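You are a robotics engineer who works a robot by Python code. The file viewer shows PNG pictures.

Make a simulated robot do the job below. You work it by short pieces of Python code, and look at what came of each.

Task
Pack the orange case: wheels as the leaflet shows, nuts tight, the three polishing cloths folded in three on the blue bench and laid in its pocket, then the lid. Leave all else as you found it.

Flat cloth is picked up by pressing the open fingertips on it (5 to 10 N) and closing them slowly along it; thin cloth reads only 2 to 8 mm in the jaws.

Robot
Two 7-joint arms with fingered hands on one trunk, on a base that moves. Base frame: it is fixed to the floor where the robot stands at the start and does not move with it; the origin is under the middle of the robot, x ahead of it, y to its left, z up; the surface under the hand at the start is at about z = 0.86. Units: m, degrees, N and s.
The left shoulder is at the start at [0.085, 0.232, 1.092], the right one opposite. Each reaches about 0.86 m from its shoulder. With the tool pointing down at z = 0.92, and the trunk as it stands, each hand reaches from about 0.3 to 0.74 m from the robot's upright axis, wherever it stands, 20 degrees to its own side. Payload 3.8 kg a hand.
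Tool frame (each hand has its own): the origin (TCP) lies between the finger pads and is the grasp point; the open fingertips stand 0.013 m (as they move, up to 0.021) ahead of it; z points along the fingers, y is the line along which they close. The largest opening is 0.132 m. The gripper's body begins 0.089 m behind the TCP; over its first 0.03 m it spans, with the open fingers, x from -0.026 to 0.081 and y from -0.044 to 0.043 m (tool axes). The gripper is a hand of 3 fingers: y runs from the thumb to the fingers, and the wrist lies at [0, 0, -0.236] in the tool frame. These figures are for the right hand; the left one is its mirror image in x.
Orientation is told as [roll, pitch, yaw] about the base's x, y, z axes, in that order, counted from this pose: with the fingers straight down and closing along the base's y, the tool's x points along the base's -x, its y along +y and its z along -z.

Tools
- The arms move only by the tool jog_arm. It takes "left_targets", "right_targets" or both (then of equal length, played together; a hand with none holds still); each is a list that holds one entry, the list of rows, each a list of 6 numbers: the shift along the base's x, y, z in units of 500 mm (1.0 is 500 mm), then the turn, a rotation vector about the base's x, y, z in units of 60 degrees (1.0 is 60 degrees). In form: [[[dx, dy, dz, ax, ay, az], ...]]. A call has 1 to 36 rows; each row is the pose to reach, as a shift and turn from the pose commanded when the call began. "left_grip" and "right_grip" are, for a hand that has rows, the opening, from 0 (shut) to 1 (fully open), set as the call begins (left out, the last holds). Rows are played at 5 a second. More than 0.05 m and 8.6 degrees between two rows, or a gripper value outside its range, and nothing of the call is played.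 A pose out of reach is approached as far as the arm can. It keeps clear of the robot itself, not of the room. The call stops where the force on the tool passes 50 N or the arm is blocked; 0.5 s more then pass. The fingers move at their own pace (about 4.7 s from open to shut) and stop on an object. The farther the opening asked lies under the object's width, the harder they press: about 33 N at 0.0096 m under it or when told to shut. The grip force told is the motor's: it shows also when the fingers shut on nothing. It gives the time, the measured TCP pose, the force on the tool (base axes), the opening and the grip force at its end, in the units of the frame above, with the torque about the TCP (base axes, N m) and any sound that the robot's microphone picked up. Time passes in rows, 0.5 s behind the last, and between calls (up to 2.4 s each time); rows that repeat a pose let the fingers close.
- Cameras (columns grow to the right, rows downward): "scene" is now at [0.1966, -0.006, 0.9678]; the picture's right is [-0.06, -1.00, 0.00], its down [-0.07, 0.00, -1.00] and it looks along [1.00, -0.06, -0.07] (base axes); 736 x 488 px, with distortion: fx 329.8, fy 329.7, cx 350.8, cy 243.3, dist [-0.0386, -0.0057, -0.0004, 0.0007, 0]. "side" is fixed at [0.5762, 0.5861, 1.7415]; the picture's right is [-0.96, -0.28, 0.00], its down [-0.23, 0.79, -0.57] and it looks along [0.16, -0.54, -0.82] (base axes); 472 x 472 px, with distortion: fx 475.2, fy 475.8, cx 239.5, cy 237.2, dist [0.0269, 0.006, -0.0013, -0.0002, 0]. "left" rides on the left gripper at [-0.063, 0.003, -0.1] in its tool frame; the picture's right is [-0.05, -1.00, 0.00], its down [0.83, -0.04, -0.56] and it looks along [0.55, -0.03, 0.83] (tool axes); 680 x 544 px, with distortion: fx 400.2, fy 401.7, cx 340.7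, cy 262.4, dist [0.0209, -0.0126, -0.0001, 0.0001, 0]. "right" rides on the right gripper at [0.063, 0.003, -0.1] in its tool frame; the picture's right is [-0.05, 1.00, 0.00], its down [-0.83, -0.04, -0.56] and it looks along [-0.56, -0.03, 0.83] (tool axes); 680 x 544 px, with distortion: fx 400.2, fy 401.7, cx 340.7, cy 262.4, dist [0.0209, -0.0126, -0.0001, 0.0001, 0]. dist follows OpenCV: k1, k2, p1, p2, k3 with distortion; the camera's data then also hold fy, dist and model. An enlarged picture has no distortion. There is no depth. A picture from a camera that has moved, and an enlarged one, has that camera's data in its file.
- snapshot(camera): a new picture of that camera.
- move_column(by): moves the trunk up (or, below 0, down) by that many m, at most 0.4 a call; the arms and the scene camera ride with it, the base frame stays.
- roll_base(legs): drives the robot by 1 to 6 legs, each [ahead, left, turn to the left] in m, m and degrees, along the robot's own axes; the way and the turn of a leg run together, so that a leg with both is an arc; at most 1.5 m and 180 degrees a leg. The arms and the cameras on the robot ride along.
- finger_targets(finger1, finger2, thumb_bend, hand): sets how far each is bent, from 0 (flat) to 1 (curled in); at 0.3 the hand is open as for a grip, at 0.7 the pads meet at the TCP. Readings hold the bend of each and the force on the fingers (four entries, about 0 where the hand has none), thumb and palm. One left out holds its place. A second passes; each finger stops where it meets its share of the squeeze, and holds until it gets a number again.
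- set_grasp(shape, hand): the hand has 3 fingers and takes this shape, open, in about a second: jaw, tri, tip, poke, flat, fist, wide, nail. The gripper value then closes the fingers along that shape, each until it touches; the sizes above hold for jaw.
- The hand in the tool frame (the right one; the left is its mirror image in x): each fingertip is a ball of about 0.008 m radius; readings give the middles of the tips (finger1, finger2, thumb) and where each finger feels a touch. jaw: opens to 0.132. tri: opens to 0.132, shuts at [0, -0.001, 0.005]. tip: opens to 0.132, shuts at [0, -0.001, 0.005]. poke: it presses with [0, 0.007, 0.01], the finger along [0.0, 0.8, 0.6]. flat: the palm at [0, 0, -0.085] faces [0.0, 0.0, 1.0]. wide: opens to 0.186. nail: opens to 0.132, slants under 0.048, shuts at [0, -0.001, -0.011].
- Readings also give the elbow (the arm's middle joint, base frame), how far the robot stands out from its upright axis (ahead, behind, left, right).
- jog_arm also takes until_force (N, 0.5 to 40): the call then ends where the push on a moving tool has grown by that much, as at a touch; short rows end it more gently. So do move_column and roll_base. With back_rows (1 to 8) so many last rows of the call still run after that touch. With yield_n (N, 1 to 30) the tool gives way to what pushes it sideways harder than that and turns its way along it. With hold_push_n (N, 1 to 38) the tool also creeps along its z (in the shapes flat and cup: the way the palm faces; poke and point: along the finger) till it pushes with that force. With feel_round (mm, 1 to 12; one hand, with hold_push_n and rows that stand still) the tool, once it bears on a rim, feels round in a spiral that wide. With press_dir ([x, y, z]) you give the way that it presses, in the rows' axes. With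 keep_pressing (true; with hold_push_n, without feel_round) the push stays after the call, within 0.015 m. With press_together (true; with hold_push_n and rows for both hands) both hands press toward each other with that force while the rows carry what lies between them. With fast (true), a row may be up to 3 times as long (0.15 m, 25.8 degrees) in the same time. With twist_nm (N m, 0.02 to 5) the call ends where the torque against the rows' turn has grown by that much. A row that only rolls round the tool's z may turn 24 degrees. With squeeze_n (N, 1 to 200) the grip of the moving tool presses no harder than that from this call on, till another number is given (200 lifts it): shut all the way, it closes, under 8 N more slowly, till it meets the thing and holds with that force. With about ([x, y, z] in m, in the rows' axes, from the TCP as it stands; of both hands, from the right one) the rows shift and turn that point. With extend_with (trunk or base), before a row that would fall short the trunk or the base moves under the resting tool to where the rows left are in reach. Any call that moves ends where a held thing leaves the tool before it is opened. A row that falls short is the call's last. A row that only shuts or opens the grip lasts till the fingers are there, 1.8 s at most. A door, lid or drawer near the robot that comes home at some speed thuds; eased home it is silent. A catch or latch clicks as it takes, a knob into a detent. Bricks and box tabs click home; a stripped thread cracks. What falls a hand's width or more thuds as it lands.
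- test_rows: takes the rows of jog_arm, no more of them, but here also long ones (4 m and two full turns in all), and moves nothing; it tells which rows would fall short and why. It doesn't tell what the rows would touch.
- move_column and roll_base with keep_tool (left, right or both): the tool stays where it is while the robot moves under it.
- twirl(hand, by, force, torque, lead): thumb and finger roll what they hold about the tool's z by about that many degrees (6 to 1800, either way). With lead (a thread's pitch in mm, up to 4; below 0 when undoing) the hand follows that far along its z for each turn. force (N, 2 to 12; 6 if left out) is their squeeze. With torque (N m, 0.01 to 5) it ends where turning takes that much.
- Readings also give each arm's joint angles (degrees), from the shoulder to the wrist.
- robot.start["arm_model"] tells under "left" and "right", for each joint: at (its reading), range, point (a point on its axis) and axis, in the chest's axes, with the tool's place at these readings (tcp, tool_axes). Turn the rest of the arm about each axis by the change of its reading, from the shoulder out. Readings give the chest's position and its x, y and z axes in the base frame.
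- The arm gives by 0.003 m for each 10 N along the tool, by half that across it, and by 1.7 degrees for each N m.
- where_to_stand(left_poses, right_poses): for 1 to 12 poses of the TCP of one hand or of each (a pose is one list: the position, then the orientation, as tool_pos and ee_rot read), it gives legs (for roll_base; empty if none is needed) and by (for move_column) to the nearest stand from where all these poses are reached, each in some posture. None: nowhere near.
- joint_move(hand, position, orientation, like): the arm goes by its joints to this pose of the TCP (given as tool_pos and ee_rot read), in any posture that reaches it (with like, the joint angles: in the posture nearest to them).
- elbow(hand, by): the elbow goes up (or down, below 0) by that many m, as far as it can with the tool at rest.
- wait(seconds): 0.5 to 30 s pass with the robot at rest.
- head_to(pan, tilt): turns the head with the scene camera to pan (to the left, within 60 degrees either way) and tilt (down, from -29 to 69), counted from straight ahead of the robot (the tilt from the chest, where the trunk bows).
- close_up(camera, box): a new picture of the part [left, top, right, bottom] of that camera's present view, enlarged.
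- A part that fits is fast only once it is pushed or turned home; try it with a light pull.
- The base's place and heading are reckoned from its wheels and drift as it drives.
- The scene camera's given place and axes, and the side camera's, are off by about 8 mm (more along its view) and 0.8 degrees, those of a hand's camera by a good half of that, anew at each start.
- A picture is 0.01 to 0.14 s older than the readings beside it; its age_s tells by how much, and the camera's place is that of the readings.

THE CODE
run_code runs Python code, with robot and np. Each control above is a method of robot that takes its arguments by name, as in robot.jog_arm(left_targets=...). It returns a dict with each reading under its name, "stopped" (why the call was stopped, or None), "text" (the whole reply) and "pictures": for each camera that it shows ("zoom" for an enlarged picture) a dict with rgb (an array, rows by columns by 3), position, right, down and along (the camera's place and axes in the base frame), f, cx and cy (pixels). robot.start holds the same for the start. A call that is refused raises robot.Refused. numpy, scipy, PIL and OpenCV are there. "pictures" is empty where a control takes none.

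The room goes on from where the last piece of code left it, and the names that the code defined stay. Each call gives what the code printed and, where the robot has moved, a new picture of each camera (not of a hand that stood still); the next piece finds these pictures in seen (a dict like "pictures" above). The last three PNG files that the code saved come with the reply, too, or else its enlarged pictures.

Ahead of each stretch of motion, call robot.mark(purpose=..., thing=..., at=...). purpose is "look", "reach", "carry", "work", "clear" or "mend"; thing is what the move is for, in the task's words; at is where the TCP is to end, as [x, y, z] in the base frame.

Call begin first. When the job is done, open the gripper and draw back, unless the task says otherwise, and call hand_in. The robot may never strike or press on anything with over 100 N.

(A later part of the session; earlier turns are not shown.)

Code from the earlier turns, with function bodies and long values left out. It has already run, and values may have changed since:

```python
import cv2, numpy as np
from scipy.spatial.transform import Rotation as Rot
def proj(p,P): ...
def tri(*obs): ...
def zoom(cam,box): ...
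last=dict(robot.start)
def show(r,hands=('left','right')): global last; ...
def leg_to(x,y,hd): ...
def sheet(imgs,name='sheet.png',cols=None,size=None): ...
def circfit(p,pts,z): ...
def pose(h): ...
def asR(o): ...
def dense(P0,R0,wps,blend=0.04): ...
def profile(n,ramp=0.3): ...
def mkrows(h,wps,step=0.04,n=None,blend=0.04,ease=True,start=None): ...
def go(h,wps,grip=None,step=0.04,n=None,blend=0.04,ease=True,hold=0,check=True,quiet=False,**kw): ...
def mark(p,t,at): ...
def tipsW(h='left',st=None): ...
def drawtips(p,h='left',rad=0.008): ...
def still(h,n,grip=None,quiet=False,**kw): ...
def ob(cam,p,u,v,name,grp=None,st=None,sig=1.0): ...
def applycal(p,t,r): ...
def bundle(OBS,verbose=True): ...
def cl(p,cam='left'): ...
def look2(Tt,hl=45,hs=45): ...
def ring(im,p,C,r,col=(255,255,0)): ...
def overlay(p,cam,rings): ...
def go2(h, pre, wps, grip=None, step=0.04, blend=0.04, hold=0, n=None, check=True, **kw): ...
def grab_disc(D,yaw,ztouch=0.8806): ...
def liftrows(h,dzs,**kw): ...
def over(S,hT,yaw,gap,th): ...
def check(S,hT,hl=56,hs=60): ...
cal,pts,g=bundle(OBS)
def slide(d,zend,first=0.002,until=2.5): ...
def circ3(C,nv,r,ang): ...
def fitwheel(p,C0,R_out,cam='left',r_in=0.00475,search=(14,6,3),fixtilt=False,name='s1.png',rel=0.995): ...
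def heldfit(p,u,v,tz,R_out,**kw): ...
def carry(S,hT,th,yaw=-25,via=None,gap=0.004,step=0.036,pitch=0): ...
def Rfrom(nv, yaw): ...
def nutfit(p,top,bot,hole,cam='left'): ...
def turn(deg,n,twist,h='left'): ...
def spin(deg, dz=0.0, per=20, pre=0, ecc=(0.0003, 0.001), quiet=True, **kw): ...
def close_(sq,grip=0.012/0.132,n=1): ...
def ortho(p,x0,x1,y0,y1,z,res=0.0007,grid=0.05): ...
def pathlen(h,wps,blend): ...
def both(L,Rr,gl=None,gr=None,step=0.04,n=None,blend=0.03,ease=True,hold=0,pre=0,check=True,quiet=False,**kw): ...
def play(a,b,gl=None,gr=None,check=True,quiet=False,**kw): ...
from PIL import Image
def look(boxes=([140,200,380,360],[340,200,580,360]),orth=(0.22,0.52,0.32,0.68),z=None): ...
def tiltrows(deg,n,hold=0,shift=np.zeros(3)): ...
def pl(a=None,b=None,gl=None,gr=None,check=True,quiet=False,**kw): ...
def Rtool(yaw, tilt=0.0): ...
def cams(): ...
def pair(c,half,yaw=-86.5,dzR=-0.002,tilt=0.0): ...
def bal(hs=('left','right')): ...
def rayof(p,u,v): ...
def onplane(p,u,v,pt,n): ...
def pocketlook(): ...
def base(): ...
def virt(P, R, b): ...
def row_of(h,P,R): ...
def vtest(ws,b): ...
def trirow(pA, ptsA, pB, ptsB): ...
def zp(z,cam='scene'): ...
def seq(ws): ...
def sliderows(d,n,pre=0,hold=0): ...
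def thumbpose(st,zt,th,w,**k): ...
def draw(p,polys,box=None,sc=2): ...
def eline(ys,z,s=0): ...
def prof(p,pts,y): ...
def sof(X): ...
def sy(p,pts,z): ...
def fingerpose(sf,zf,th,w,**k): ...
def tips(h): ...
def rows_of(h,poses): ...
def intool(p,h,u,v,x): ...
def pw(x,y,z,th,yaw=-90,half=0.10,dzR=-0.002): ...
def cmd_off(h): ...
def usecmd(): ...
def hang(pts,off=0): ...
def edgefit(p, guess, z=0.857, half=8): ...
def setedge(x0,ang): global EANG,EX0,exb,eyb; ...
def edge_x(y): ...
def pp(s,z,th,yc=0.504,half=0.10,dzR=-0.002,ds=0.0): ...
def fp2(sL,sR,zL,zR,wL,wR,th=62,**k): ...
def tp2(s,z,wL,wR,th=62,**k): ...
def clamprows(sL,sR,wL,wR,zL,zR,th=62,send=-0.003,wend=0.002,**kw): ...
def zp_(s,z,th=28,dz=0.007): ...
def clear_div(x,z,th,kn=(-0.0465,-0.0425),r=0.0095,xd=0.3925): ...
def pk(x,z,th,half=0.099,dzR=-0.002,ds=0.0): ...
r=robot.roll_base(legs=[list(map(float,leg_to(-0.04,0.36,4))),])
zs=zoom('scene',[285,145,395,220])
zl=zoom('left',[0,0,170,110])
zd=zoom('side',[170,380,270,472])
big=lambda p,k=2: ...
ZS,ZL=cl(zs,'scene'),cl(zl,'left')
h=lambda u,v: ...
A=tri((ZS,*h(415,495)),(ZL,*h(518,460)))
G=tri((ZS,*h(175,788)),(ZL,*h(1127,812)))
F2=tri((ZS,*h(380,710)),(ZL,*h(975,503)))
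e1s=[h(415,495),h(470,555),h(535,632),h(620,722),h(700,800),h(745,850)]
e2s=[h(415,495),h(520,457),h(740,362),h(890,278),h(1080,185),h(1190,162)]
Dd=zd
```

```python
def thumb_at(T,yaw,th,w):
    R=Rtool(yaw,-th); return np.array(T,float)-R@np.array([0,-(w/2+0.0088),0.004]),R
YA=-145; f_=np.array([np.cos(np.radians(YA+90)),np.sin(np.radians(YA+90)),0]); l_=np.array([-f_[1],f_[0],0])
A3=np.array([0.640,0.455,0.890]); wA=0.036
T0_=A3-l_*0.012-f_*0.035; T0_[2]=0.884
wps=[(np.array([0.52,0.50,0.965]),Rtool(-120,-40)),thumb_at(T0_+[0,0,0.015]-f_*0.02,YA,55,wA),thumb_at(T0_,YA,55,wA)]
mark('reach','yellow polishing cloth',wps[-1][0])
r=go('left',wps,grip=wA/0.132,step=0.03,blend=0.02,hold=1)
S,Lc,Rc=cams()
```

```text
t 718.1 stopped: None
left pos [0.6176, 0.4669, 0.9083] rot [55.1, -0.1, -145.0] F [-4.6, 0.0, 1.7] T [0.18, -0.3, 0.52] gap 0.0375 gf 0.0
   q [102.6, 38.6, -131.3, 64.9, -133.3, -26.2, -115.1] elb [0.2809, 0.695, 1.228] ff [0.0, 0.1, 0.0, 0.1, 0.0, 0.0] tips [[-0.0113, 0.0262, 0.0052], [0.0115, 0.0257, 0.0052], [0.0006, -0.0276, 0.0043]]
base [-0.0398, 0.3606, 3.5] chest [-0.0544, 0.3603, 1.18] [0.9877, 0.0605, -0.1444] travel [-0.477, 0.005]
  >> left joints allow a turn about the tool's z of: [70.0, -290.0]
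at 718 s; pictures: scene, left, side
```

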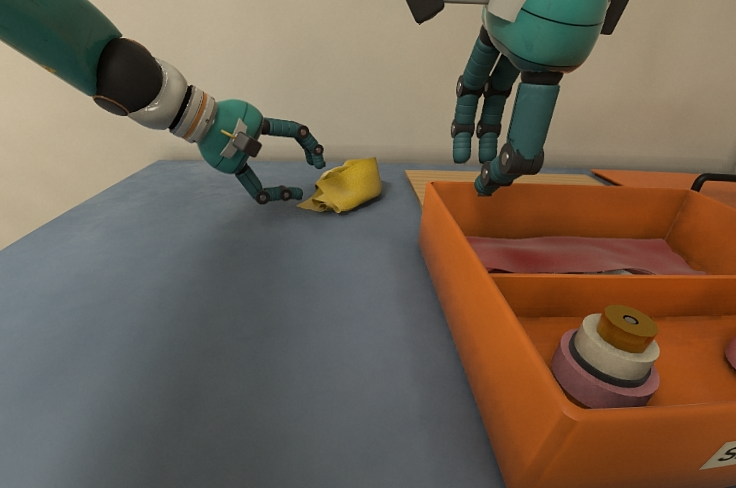

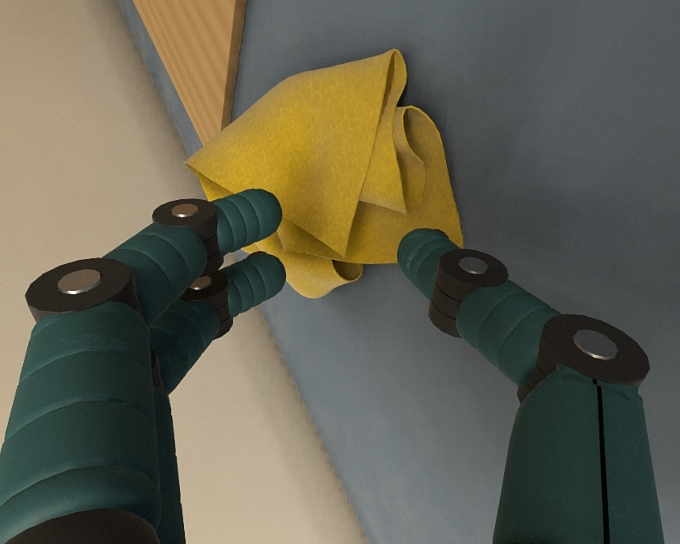

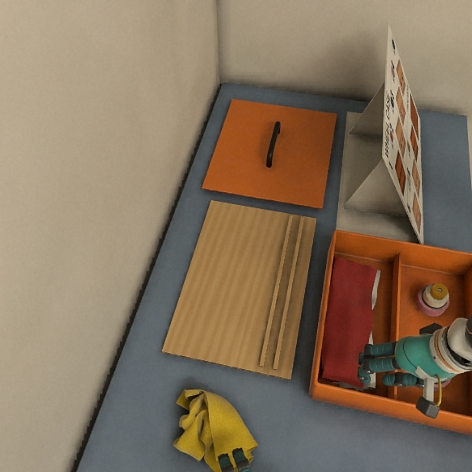

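```python
zl2=zoom('left',[270,40,470,300]); zs2=zoom('scene',[265,135,385,220])
sheet([zl2,zs2],'a_sheet.png')
ZL2,ZS2=cl(zl2,'left'),cl(zs2,'scene'); print(zl2['rgb'].shape)
for nm,a,b,c in [('A',(345,254),h(518,460),h(415,495)),('F2',(405,213),h(975,503),h(380,710))]:
    print(nm,tri((Lc,*a),(ZL,*b)),tri((Lc,*a),(ZS,*c)),tri((Lc,*a),(ZS,*c),(ZL,*b)))
P,R=pose('left'); print('thumb',P+R@np.array(last['left_fingertips'][2]),'fingers',[P+R@np.array(t) for t in last['left_fingertips'][:2]])
print(proj(ZS2,np.array([P+R@np.array(t) for t in last['left_fingertips']])))
```

```text
(545, 680, 3)
A (array([0.6473, 0.4576, 0.8853]), [0.0004, 0.0004]) (array([0.6512, 0.4559, 0.8852]), [0.0019, 0.0019]) (array([0.6472, 0.4565, 0.8864]), [0.0014, 0.0028, 0.0016])
F2 (array([0.6201, 0.458 , 0.8689]), [0.0015, 0.0015]) (array([0.6239, 0.4564, 0.8687]), [0.0012, 0.0012]) (array([0.6201, 0.457 , 0.8698]), [0.0014, 0.0023, 0.0023])
thumb [0.611  0.4773 0.8832] fingers [array([0.6194, 0.4447, 0.9268]), array([0.6379, 0.458 , 0.9264])]
[[327.2487 165.8322]
 [286.8234 146.0696]
 [203.4718 336.2205]]
at 718 s; pictures: a_sheet.png
```

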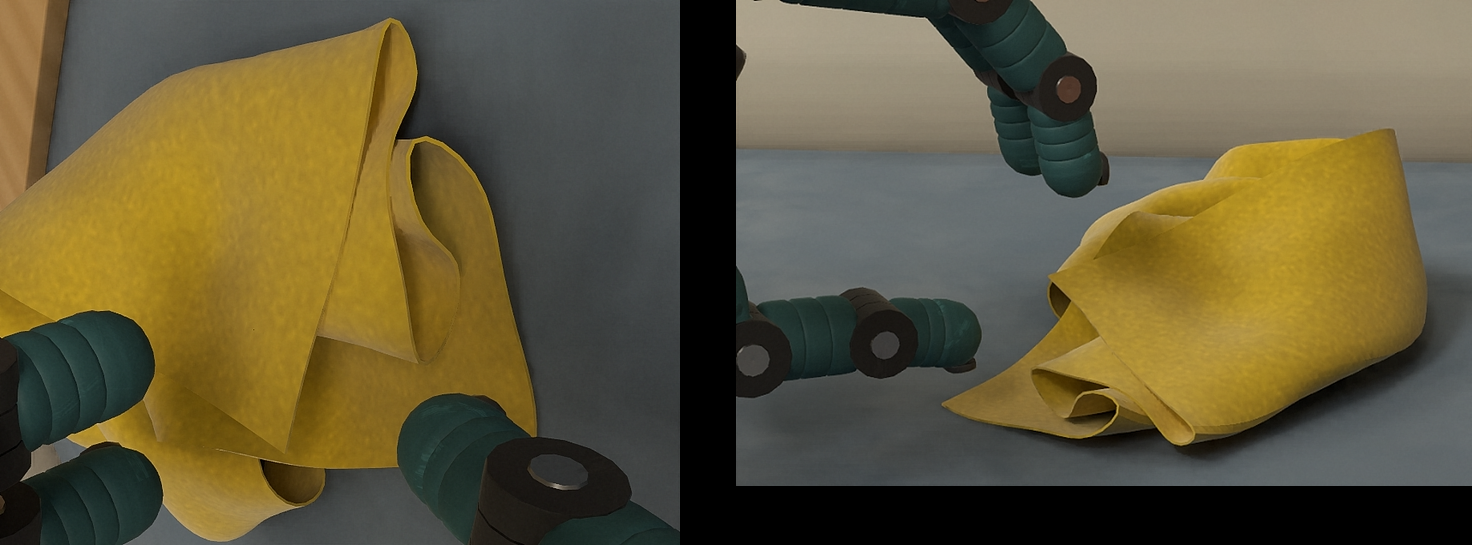

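```python
A3=np.array([0.649,0.457,0.8853])
def Tq(lat,fw,z): 
    T=A3-l_*lat+f_*fw; T[2]=z; return T
wps=[thumb_at(Tq(0.009,-0.016,0.875),YA,55,wA),thumb_at(Tq(0.009,0.003,0.875),YA,55,wA),thumb_at(Tq(0.012,0.016,0.884),YA,55,wA)]
mark('reach','yellow polishing cloth',wps[-1][0])
r=go('left',wps,step=0.007,blend=0.004,hold=1)
zl2=zoom('left',[270,100,470,330]); zs2=zoom('scene',[280,135,400,220]); sheet([zl2,zs2],'a_sheet.png')
```

```text
t 720.8 stopped: None
left pos [0.6557, 0.4267, 0.9079] rot [55.0, 0.1, -145.0] F [-4.6, 0.1, 1.6] T [0.16, -0.3, 0.53] gap 0.0375 gf 0.0
   q [101.1, 26.9, -135.7, 47.7, -134.9, -31.6, -103.9] elb [0.295, 0.6379, 1.1999] ff [0.0, 0.0, 0.1, 0.0, 0.1, 0.0] tips [[-0.0113, 0.0262, 0.0052], [0.0115, 0.0257, 0.0052], [0.0006, -0.0276, 0.0043]]
base [-0.0398, 0.3606, 3.5] chest [-0.0545, 0.3602, 1.18] [0.9877, 0.0605, -0.1444] travel [-0.477, 0.005]
  >> left joints allow a turn about the tool's z of: [80.0, -280.0]
at 721 s; pictures: scene, left, side, a_sheet.png
```

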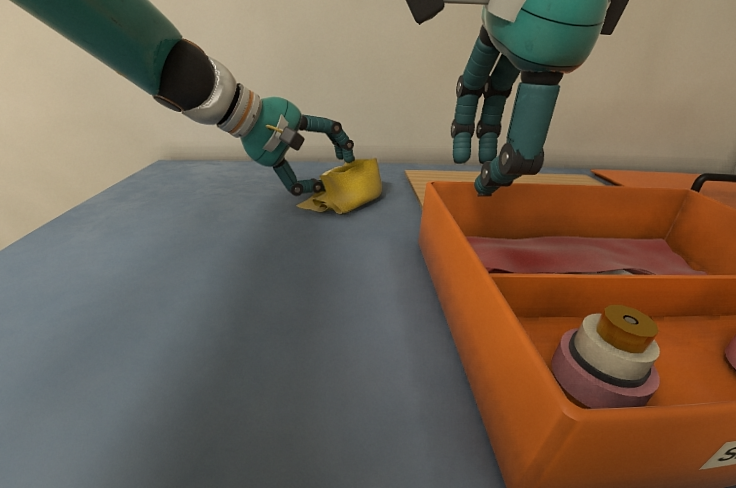

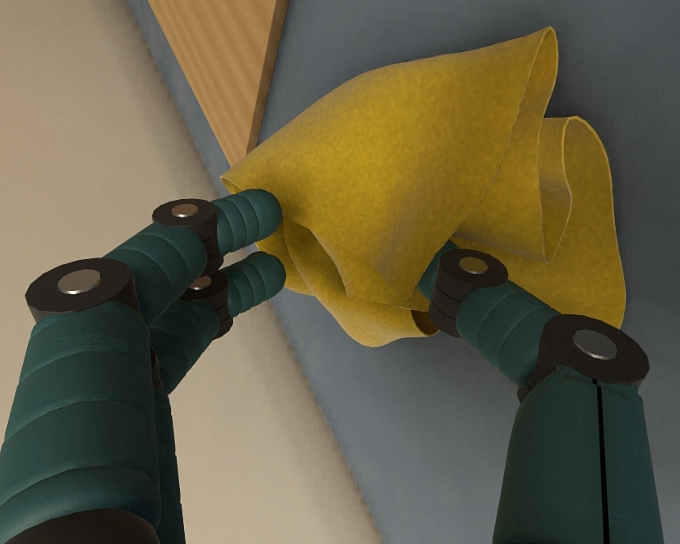

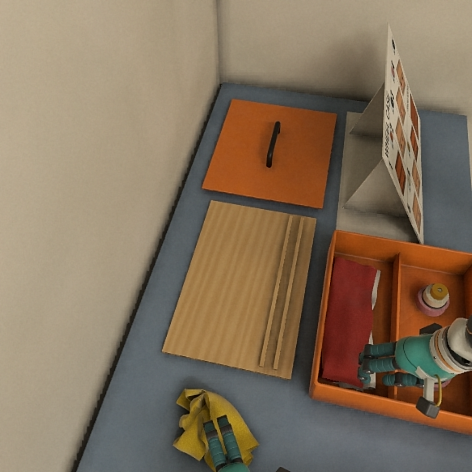

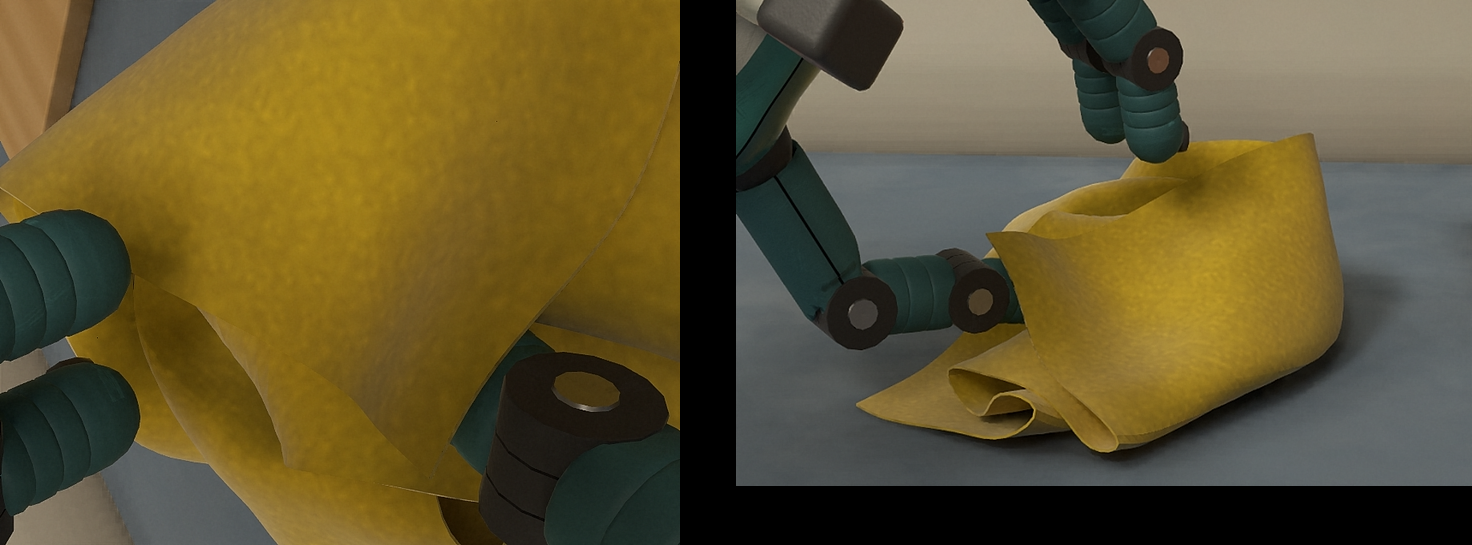

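```python
wps=[thumb_at(Tq(0.012,0.017,0.886),YA,55,0.003)]
mark('work','yellow polishing cloth',wps[-1][0])
r=go('left',wps,grip=0,n=7,ease=False,hold=4,squeeze_n=16)
zl2=zoom('left',[250,130,470,340]); zs2=zoom('scene',[280,135,400,220]); sheet([zl2,zs2],'a_sheet.png')
```

```text
t 723.4 stopped: None
left pos [0.6497, 0.4342, 0.8967] rot [55.0, 0.1, -145.0] F [-4.6, -0.2, 1.5] T [0.17, -0.33, 0.54] gap 0.0 gf 15.7
   q [100.0, 28.3, -134.4, 49.5, -134.6, -30.7, -106.6] elb [0.2941, 0.6467, 1.1961] ff [0.1, 0.0, 0.0, 0.1, 0.0, 0.0] tips [[-0.0121, 0.0026, 0.0065], [0.0123, 0.0017, 0.0041], [0.0004, -0.0044, 0.0041]]
base [-0.0398, 0.3606, 3.5] chest [-0.0545, 0.3603, 1.18] [0.9877, 0.0605, -0.1444] travel [-0.477, 0.005]
  >> left joints allow a turn about the tool's z of: [80.0, -280.0]
at 724 s; pictures: scene, left, side, a_sheet.png
```

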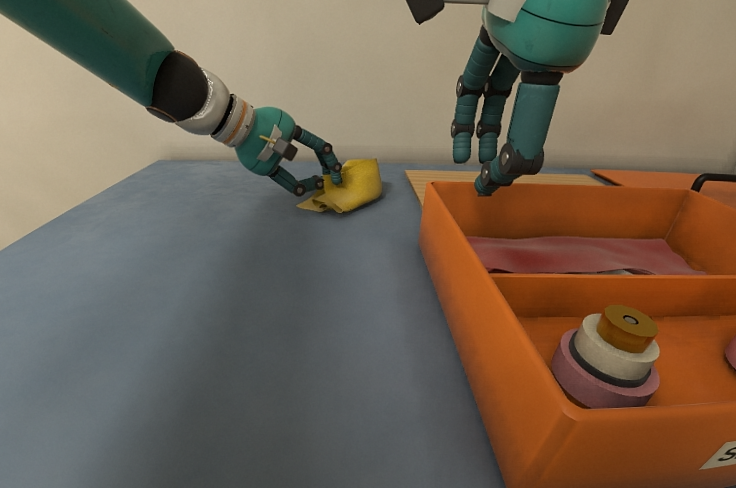

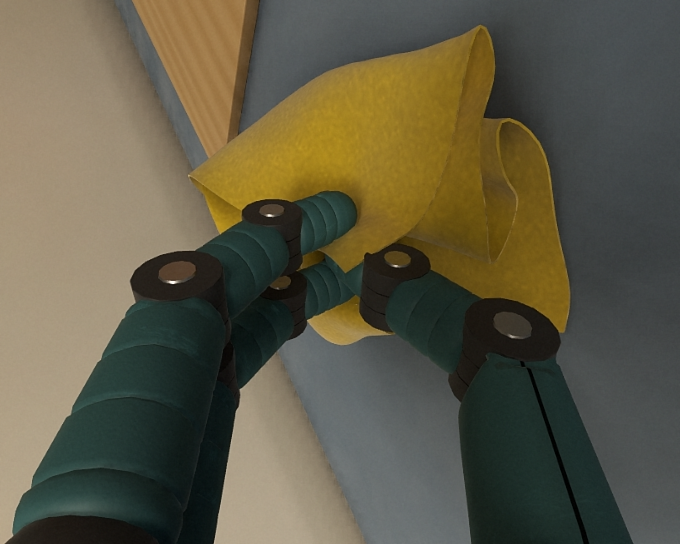

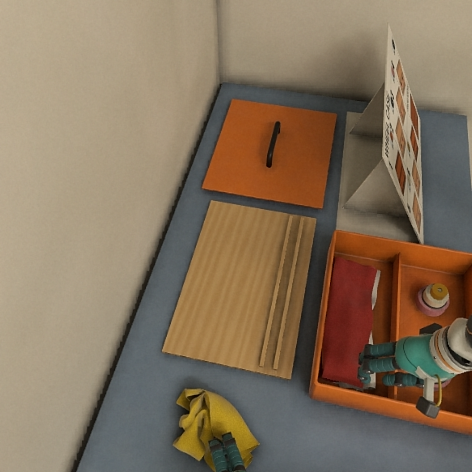

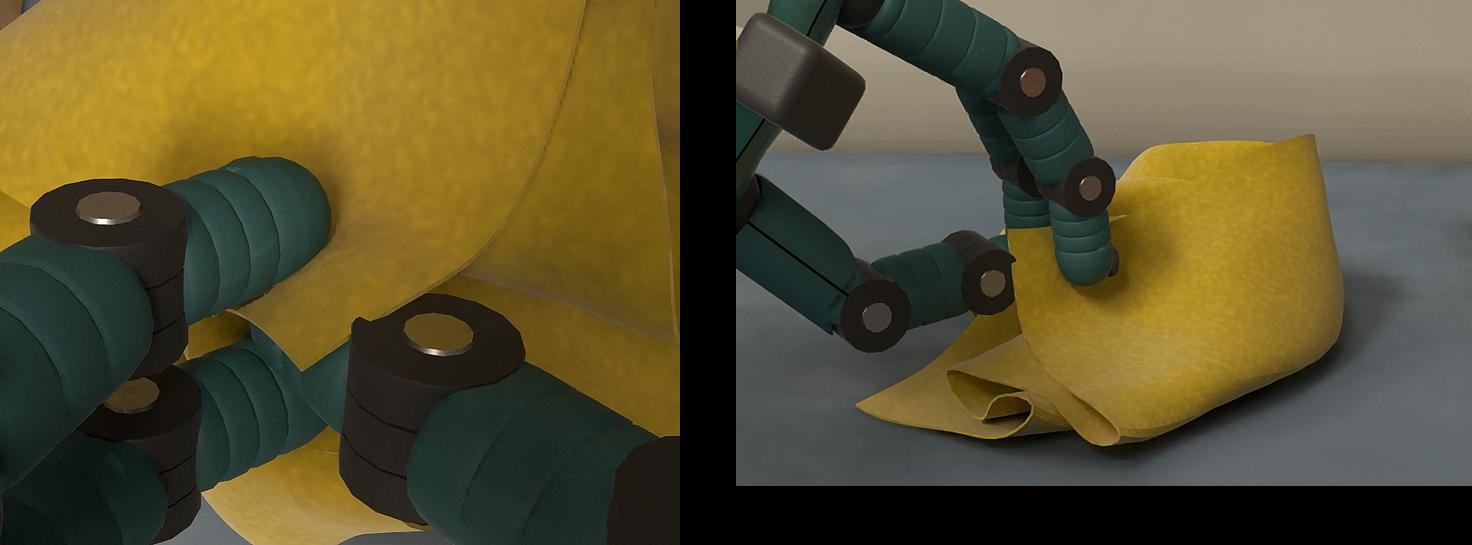

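```python
wps=[(np.array([0.645,0.436,0.93]),Rtool(-143,-52)),(np.array([0.60,0.47,1.03]),Rtool(-130,-45))]
mark('carry','yellow polishing cloth',wps[-1][0])
r=go('left',wps,step=0.016,blend=0.03,hold=1)
zs2=zoom('scene',[200,40,440,240]); sheet([zs2],'a_sheet.png')
```

```text
t 726.8 stopped: None
left pos [0.6003, 0.4705, 1.0302] rot [45.0, 0.1, -130.1] F [-4.1, -0.4, 1.4] T [0.15, -0.34, 0.35] gap 0.0 gf 16.2
   q [131.0, 38.2, -146.7, 83.6, -142.4, -14.0, -79.6] elb [0.243, 0.6538, 1.373] ff [0.0, 0.0, 0.0, 0.1, 0.0, 0.0] tips [[-0.0121, 0.003, 0.0069], [0.0116, 0.0, 0.0044], [0.0004, -0.0044, 0.0041]]
base [-0.0398, 0.3606, 3.5] chest [-0.0544, 0.3603, 1.1799] [0.9876, 0.0605, -0.145] travel [-0.477, 0.005]
  >> left joints allow a turn about the tool's z of: [110.0, -250.0]
at 727 s; pictures: scene, left, side, a_sheet.png
```

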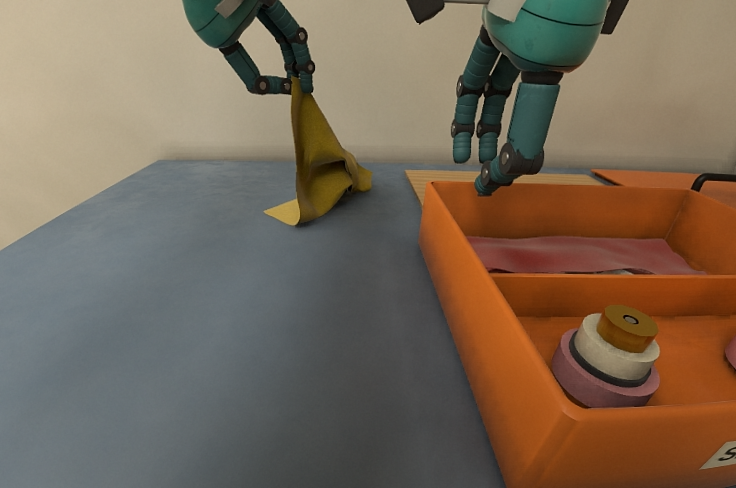

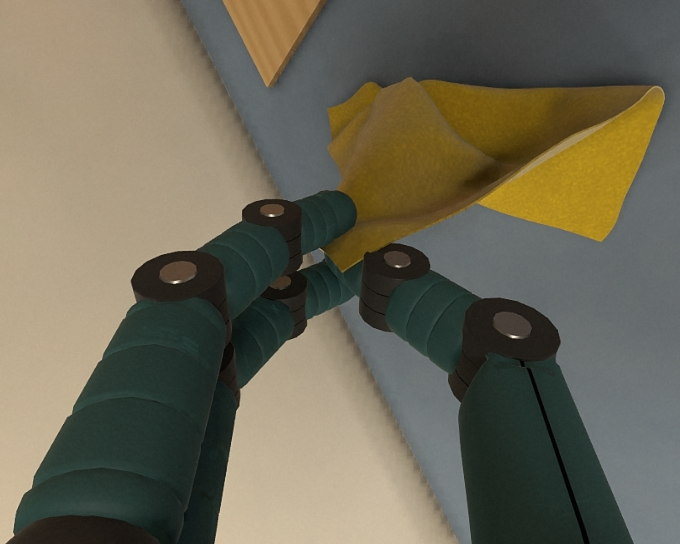

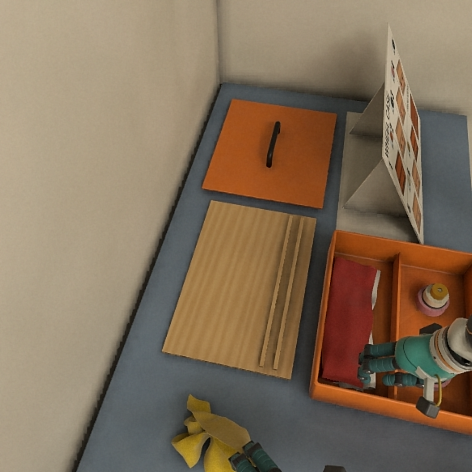

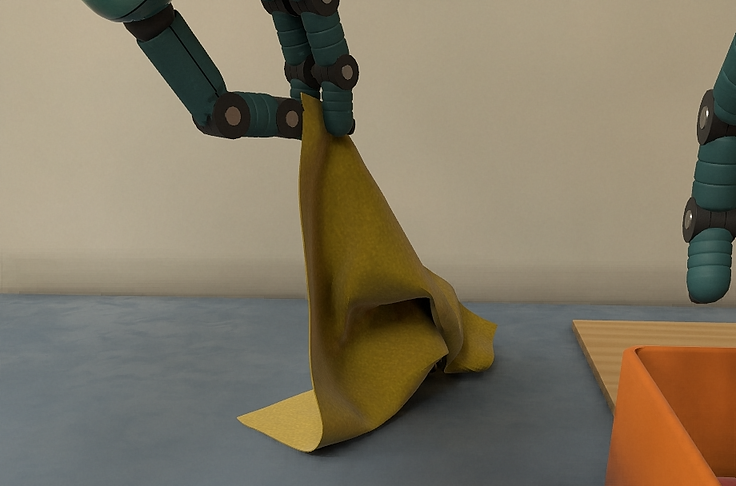

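```python
wps=[(np.array([0.56,0.49,1.14]),Rtool(-115,-42)),(np.array([0.49,0.49,1.245]),Rtool(-92,-40))]
mark('carry','yellow polishing cloth',wps[-1][0])
r=go('left',wps,step=0.02,blend=0.05,hold=1)
mark('carry','yellow polishing cloth',[0.28,0.61,1.245])
r=robot.roll_base(legs=[list(map(float,leg_to(-0.25,0.478,4.0)))]); show(r,())
r=robot.head_to(pan=0,tilt=8); show(r)
```

```text
Traceback (most recent call last):
  File "code259", line 3, in <module>
    r=go('left',wps,step=0.02,blend=0.05,hold=1)
  File "code23", line 46, in go
    if 'every row is in reach' not in t: raise Exception('NOT MOVED: '+t)
                                         ^^^^^^^^^^^^^^^^^^^^^^^^^^^^^^^^
Exception: NOT MOVED: left hand would fall short: row 5, 6, 7, 8, 9, 10, 11, 12, 13, 14, 15, 16, 17, 18 (row 5: joint 3, 5 at its end (1 is at the shoulder); short by 0.012 m and 2.0 degrees; another posture of the arm reaches the last pose; with extend_with the robot looks for a place from which the rows are in reach)
left fingertips at the last pose, as now bent (base frame): [[0.496, 0.477, 1.241], [0.492, 0.502, 1.242], [0.489, 0.49, 1.239]]
at 727 s; pictures: scene, side
```

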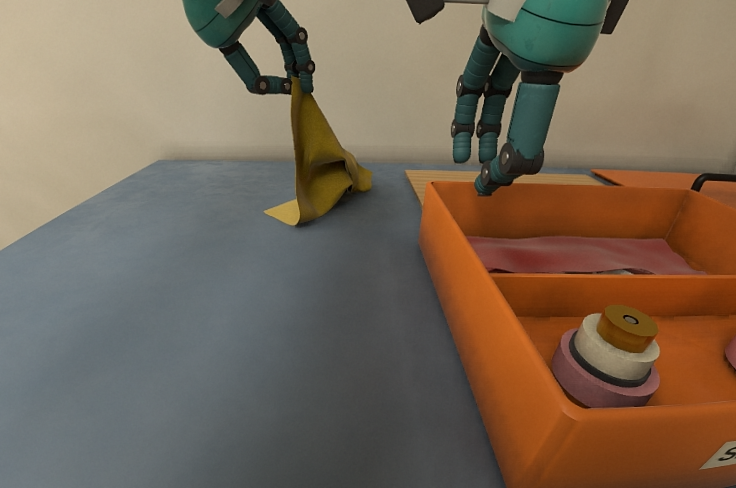

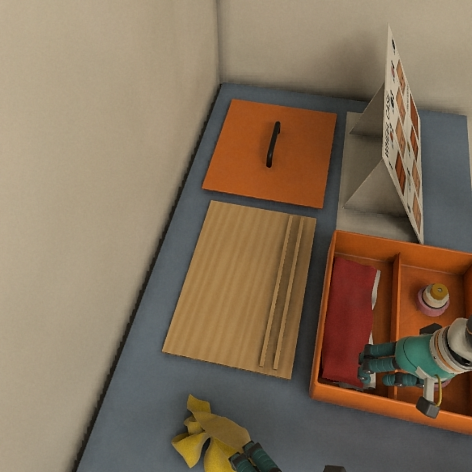

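```python
def tst(h,wps,step=0.02,blend=0.04):
    rows=mkrows(h,wps,step,None,blend); t=robot.test_rows(**{h+'_targets':[rows]})['text']; return len(rows),t.split('\n')[0][:230]
c1=[(np.array([0.56,0.50,1.03]),Rtool(-100,-30)),(np.array([0.50,0.50,1.12]),Rtool(-92,-32)),(np.array([0.48,0.49,1.245]),Rtool(-90,-38))]
c2=[(np.array([0.56,0.50,1.04]),Rtool(-110,-25)),(np.array([0.50,0.50,1.14]),Rtool(-95,-25)),(np.array([0.48,0.49,1.245]),Rtool(-90,-35))]
c3=[(np.array([0.57,0.50,1.02]),Rtool(-95,-40)),(np.array([0.50,0.50,1.12]),Rtool(-88,-35)),(np.array([0.48,0.49,1.245]),Rtool(-90,-38))]
for c in (c1,c2,c3): print(tst('left',c,0.022))
print(robot.start['arm_model']['left'])
```

```text
(26, 'left hand would fall short: row 6, 7, 8, 9, 10, 11, 12, 13, 14, 15, 16, 17, 18, 19, 20, 21, 22, 23, 24, 25, 26 (row 6: joint 3, 5 at its end (1 is at the shoulder); short by 0.005 m and 4.0 degrees; another posture of the arm reac')
(23, 'left hand would fall short: row 5, 6, 7, 8, 9, 10, 11, 12, 13, 14, 15, 16, 17, 18, 19, 20, 21, 22, 23 (row 5: joint 3, 5 at its end (1 is at the shoulder); short by 0.006 m and 3.0 degrees; another posture of the arm reaches the l')
(27, 'left hand would fall short: row 7, 8, 9, 10, 11 (row 7: joint 3, 5 at its end (1 is at the shoulder); short by 0.003 m and 3.0 degrees; another posture of the arm reaches the last pose; with extend_with the robot looks for a place')
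{'at': [150.33, 84.14, -103.66, 96.7, -61.96, 96.68, -49.36], 'range': [[-66.0, 170.0], [-23.0, 147.0], [-147.0, 147.0], [2.0, 144.0], [-164.0, 164.0], [-115.0, 115.0], [-172.0, 172.0]], 'point': [[0.02, 0.1739, 0.0], [0.0301, 0.2316, 0.0364], [0.0488, 0.3069, 0.0942], [0.1117, 0.4661, 0.2442], [0.1788, 0.4256, 0.3059], [0.3044, 0.295, 0.3959], [0.329, 0.2947, 0.3468]], 'axis': [[0.0, -0.9553, -0.2955], [-0.8689, -0.1463, 0.4728], [-0.1938, -0.7786, -0.5969], [0.7368, 0.2863, -0.6125], [-0.6207, 0.6455, -0.445], [0.5829, 0.7595, 0.2887], [-0.4485, 0.0046, 0.8938]], 'slides': [False, False, False, False, False, False, False], 'tcp': [0.4104, 0.2939, 0.1847], 'tool_axes': [[-0.8938, -0.0011, -0.4485], [0.001, 1.0, -0.0046], [0.4485, -0.0046, -0.8938]]}
at 728 s; pictures: scene, side
```

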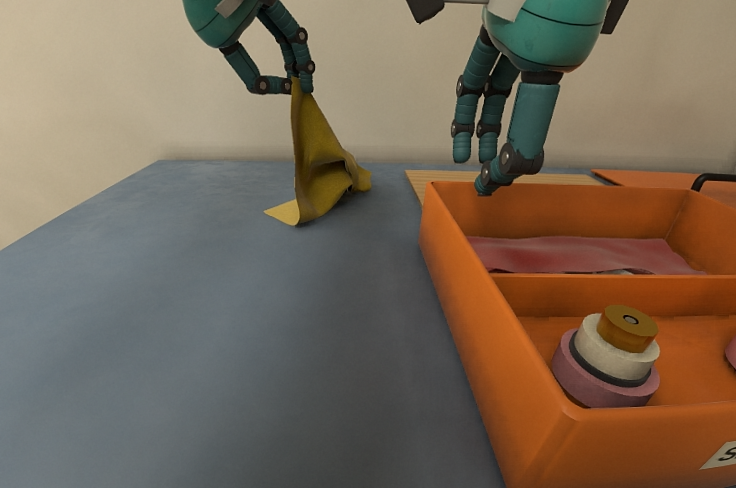

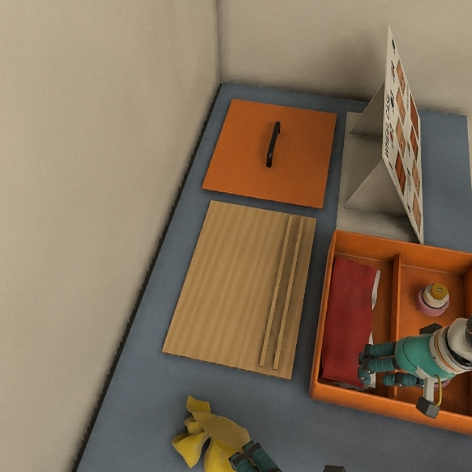

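```python
cands={}
for th in (46,52):
    for z1 in (1.02,1.05):
        c=[(np.array([0.575,0.50,z1]),Rtool(-95,-th)),(np.array([0.52,0.50,1.12]),Rtool(-88,-th+8)),(np.array([0.49,0.49,1.245]),Rtool(-90,-36))]
        cands[(th,z1)]=c; print(th,z1,tst('left',c,0.022))
```

```text
46 1.02 (27, 'every row is in reach')
46 1.05 (25, 'every row is in reach')
52 1.02 (27, 'every row is in reach')
52 1.05 (26, 'every row is in reach')
at 728 s; pictures: scene, side
```

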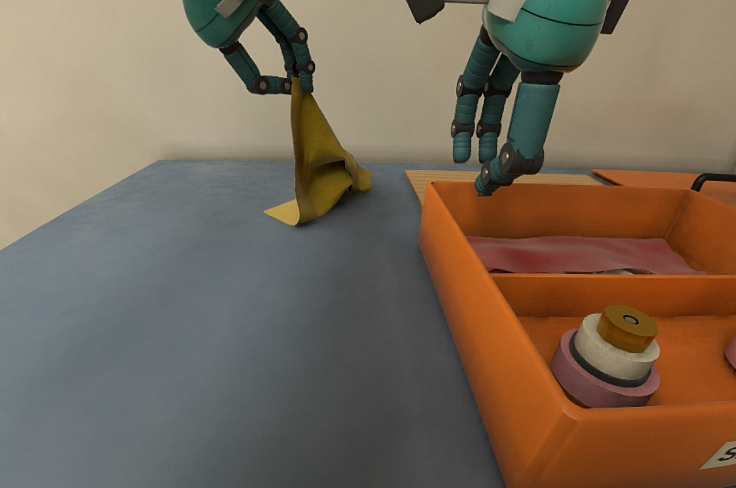

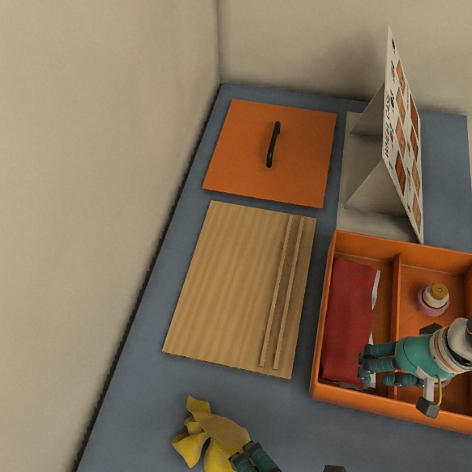

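```python
wps=cands[(52,1.05)]
mark('carry','yellow polishing cloth',wps[-1][0])
r=go('left',wps,step=0.022,blend=0.04,hold=1)
```

```text
t 733.2 stopped: None
left pos [0.4896, 0.4897, 1.245] rot [35.7, -0.4, -89.8] F [-2.5, -0.7, 1.1] T [0.08, -0.23, 0.06] gap 0.0 gf 15.9
   q [148.0, 55.4, -113.5, 96.3, -72.3, 61.9, -119.0] elb [0.149, 0.709, 1.453] ff [0.0, 0.1, 0.0, 0.0, 0.1, 0.0] tips [[-0.0121, 0.003, 0.0069], [0.0115, 0.0008, 0.0035], [-0.0001, -0.0035, 0.0043]]
base [-0.0398, 0.3606, 3.5] chest [-0.0551, 0.3601, 1.1804] [0.9881, 0.0605, -0.1414] travel [-0.477, 0.005]
  >> left joints allow a turn about the tool's z of: [50.0, -310.0]
at 733 s; pictures: scene, left, side
```

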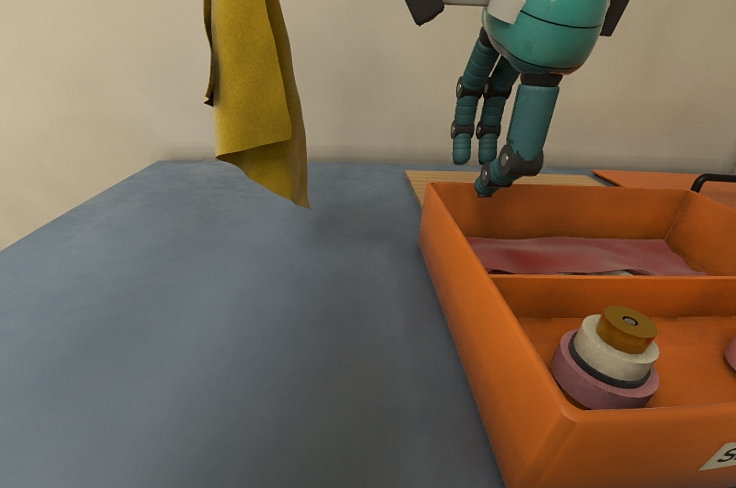

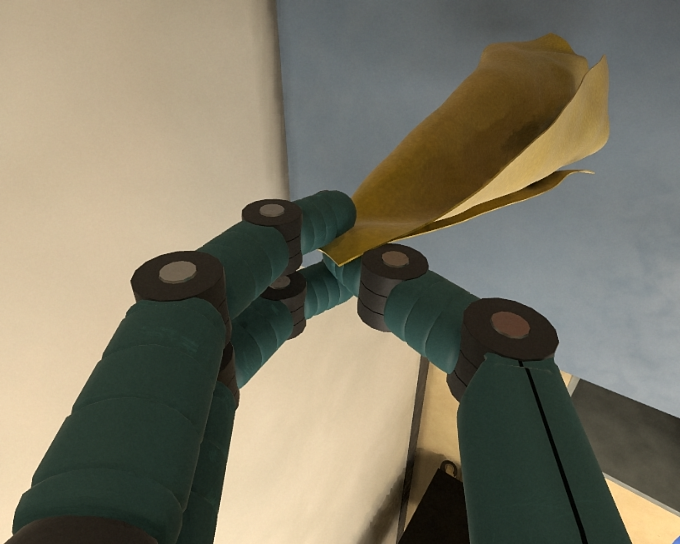

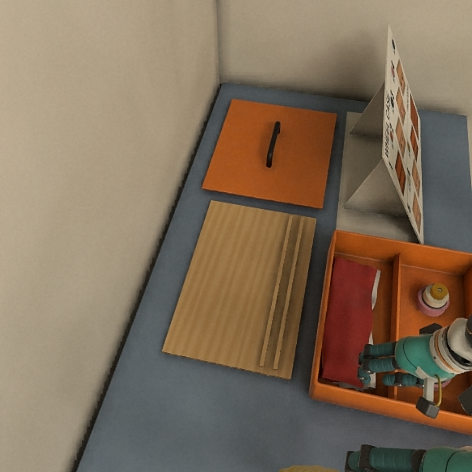

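```python
mark('carry','yellow polishing cloth',[0.28,0.61,1.245])
r=robot.roll_base(legs=[list(map(float,leg_to(-0.25,0.478,4.0)))]); show(r,())
mark('look','yellow polishing cloth',[0.28,0.61,1.245])
r=robot.head_to(pan=8,tilt=4); show(r)
zs=zoom('scene',[230,20,430,440]); zl=zoom('left',[420,10,640,240]); sheet([zs,zl],'a_sheet.png')
```

```text
t 735.9 stopped: None
base [-0.2446, 0.4811, 4.0] chest [-0.2568, 0.4769, 1.1805] [0.9876, 0.0672, -0.1419] travel [-0.478, 0.004]
t 737.3 stopped: None
left pos [0.2863, 0.6102, 1.2449] rot [35.8, -0.4, -89.4] F [-2.8, -0.9, 1.3] T [0.1, -0.24, 0.08] gap 0.0 gf 15.6
   q [148.0, 55.4, -113.5, 96.4, -72.3, 61.9, -118.9] elb [-0.056, 0.828, 1.453] ff [0.0, 0.0, 0.0, 0.0, 0.0, 0.0] tips [[-0.0121, 0.003, 0.0069], [0.0115, 0.0008, 0.0035], [-0.0001, -0.0035, 0.0043]]
right pos [0.2318, 0.401, 0.9831] rot [22.1, -0.3, -85.8] F [0.4, -0.1, 0.2] T [0.01, 0.05, -0.02] gap 0.024 gf 0.2
   q [95.5, 55.6, -79.3, 117.3, 73.0, -79.7, 84.6] elb [0.09, 0.103, 1.2399] ff [0.0, 0.0, 0.1, 0.0, 0.0, 0.0] tips [[0.012, 0.0194, 0.0046], [-0.012, 0.0188, 0.0057], [-0.0008, -0.0215, 0.0031]]
base [-0.2447, 0.4811, 4.0] chest [-0.2574, 0.4771, 1.1805] [0.9877, 0.0672, -0.1413] travel [-0.478, 0.004]
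at 738 s; pictures: scene, right, left, side, a_sheet.png
```

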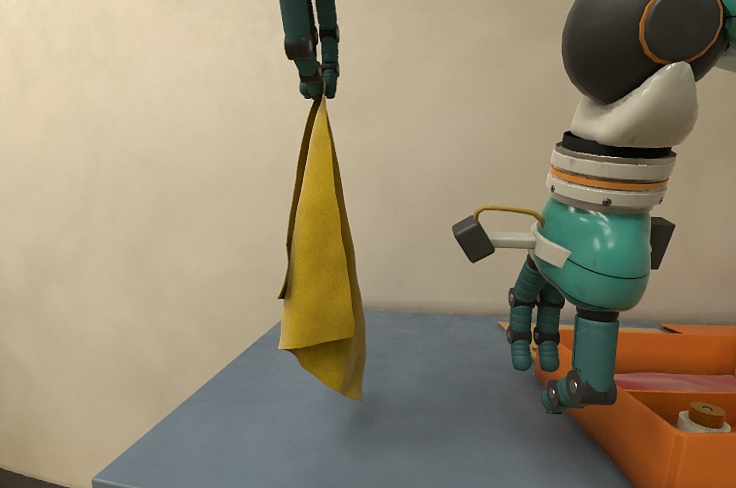

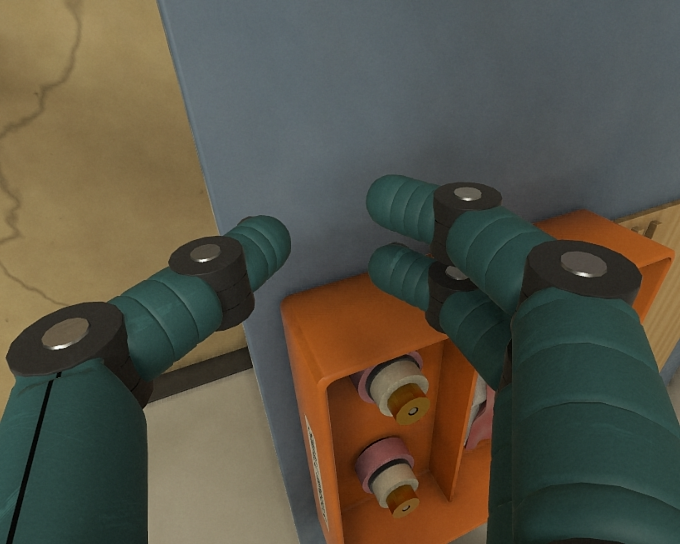

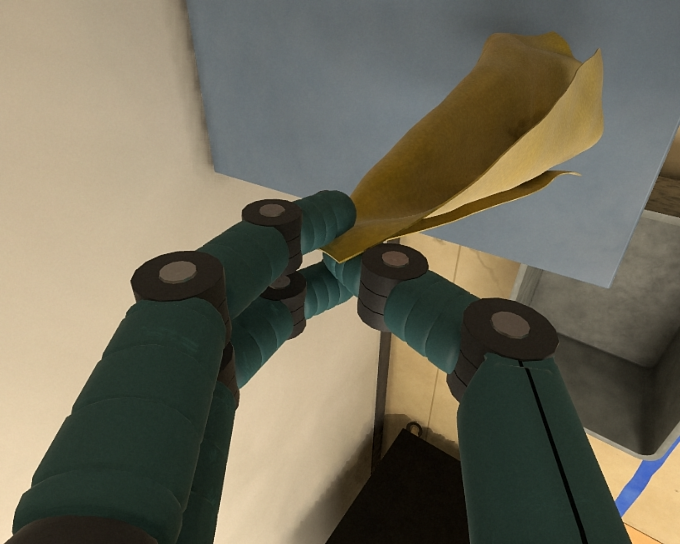

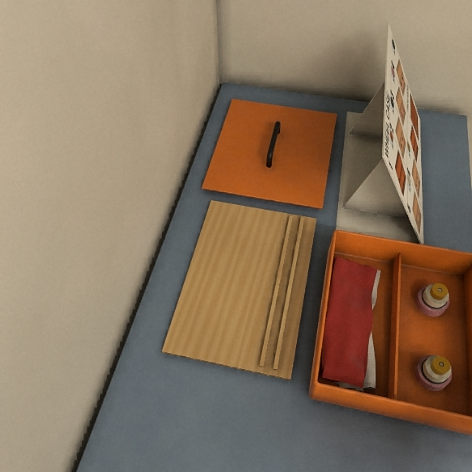

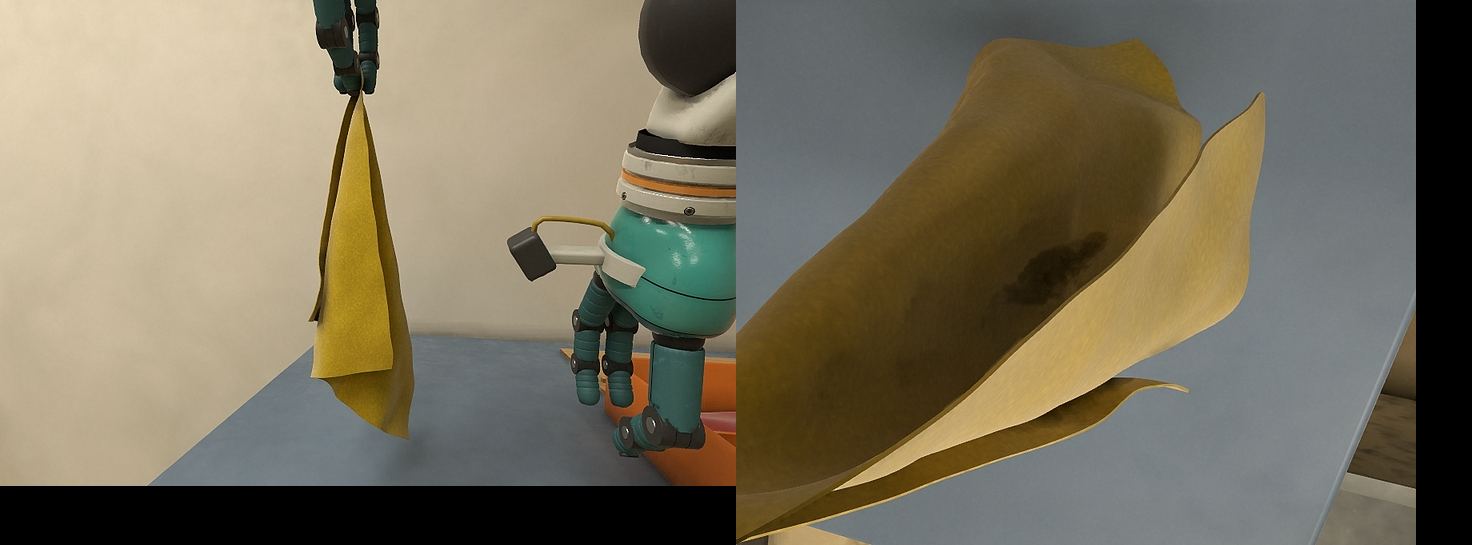

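```python
S,Lc,Rc=cams()
zs=zoom('scene',[230,230,410,410]); zl=zoom('left',[460,15,630,190]); ZS,ZL=cl(zs,'scene'),cl(zl,'left')
sheet([zs,zl],'a_sheet.png')
G3=tri((S,353,337),(Lc,598,48)); print('G',G3)
print('tip',tri((S,362,401),(Lc,556,32)),'other corner',tri((S,279,297),(Lc,580,175)))
for X,e in trirow(Lc,[(578,72),(562,98),(525,133),(480,170)],S,[(353,337),(351,300),(347,260),(341,220),(334,180),(328,130)]): print('edge1',X.round(4),e)
for X,e in trirow(Lc,[(603,75),(602,110),(602,135)],S,[(353,337),(330,341),(305,346),(281,349)]): print('bottom edge',X.round(4),e)
for X,e in trirow(Lc,[(490,36),(478,66),(440,105),(400,140)],S,[(362,401),(366,365),(364,320),(357,270),(350,220),(338,170)]): print('back right',X.round(4),e)
```

```text
G (array([0.2609, 0.5619, 0.9916]), [0.0003, 0.0003])
tip (array([0.3057, 0.5586, 0.9022]), [0.0005, 0.0005]) other corner (array([0.2409, 0.6309, 1.0315]), [0.0008, 0.0008])
edge1 [0.2581 0.569  1.0692] 0.0
edge1 [0.2555 0.5759 1.1122] 0.0
edge1 [0.2588 0.5841 1.1542] 0.0001
edge1 [0.263  0.5904 1.1907] 0.0004
bottom edge [0.2525 0.5768 0.9904] 0.0
bottom edge [0.2454 0.5985 0.9865] 0.0
bottom edge [0.2395 0.6149 0.9844] 0.0
back right [0.3657 0.5666 0.8877] 0.0
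back right [0.3098 0.5718 1.0743] 0.0
back right [0.3041 0.5836 1.1357] 0.0001
back right [0.311  0.594  1.1608] 0.0027
at 740 s; pictures: a_sheet.png
```

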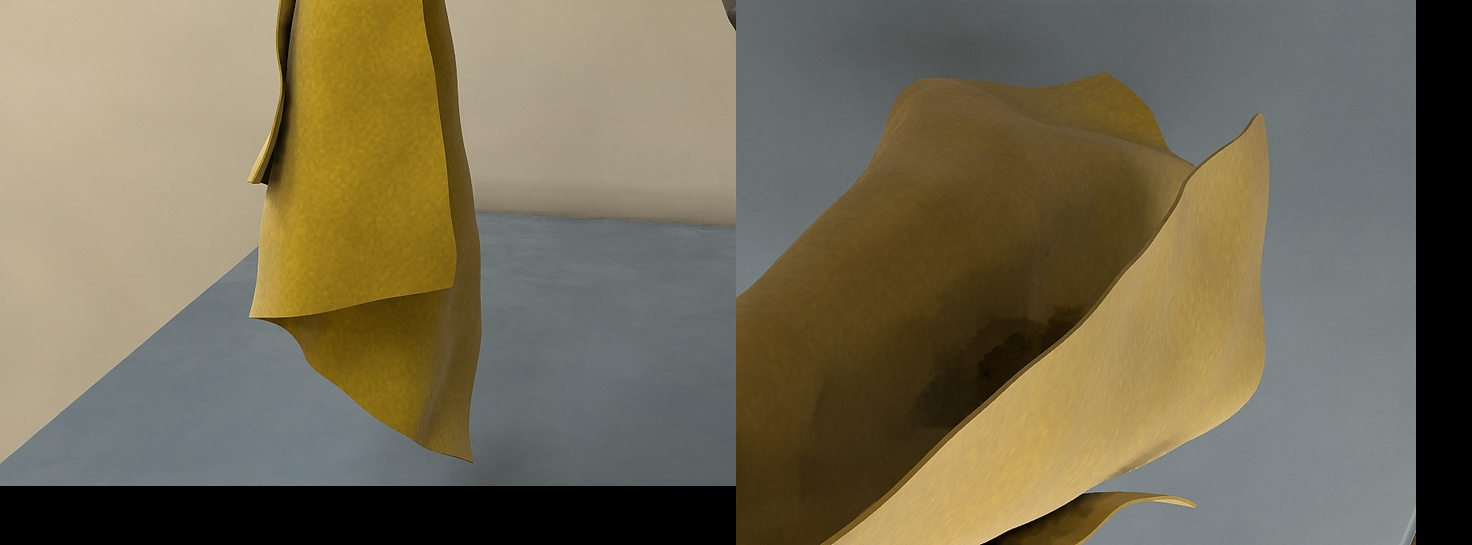

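```python
P,R=pose('left'); PA_,RA_=P.copy(),R.copy()
Rr=Rot.from_rotvec([np.radians(30),0,0]).as_matrix()@R
cam=P+Rr@np.array([-0.063,0.003,-0.1]); al=Rr@np.array([0.55,-0.03,0.83]); ri=Rr@np.array([-0.05,-1,0]); dn=Rr@np.array([0.83,-0.04,-0.56])
for X in ([0.0,3.65,0.86],[0.7,3.7,0.86],[-0.05,5.1,0.86],[0.6,5.1,0.86]):
    d=np.array(X)-cam; print(340+400*(d@ri)/(d@al),262+400*(d@dn)/(d@al))
print(cam,tst('left',[(P,Rr)],0.03))
```

```text
517.7332314884666 466.49174097641935
421.5968586073209 410.47044904404913
503.50796908301203 482.61574668492653
440.0582691928355 443.1488830805593
[0.2309 0.514  1.2855] (8, 'every row is in reach')
at 740 s; pictures: scene, side
```

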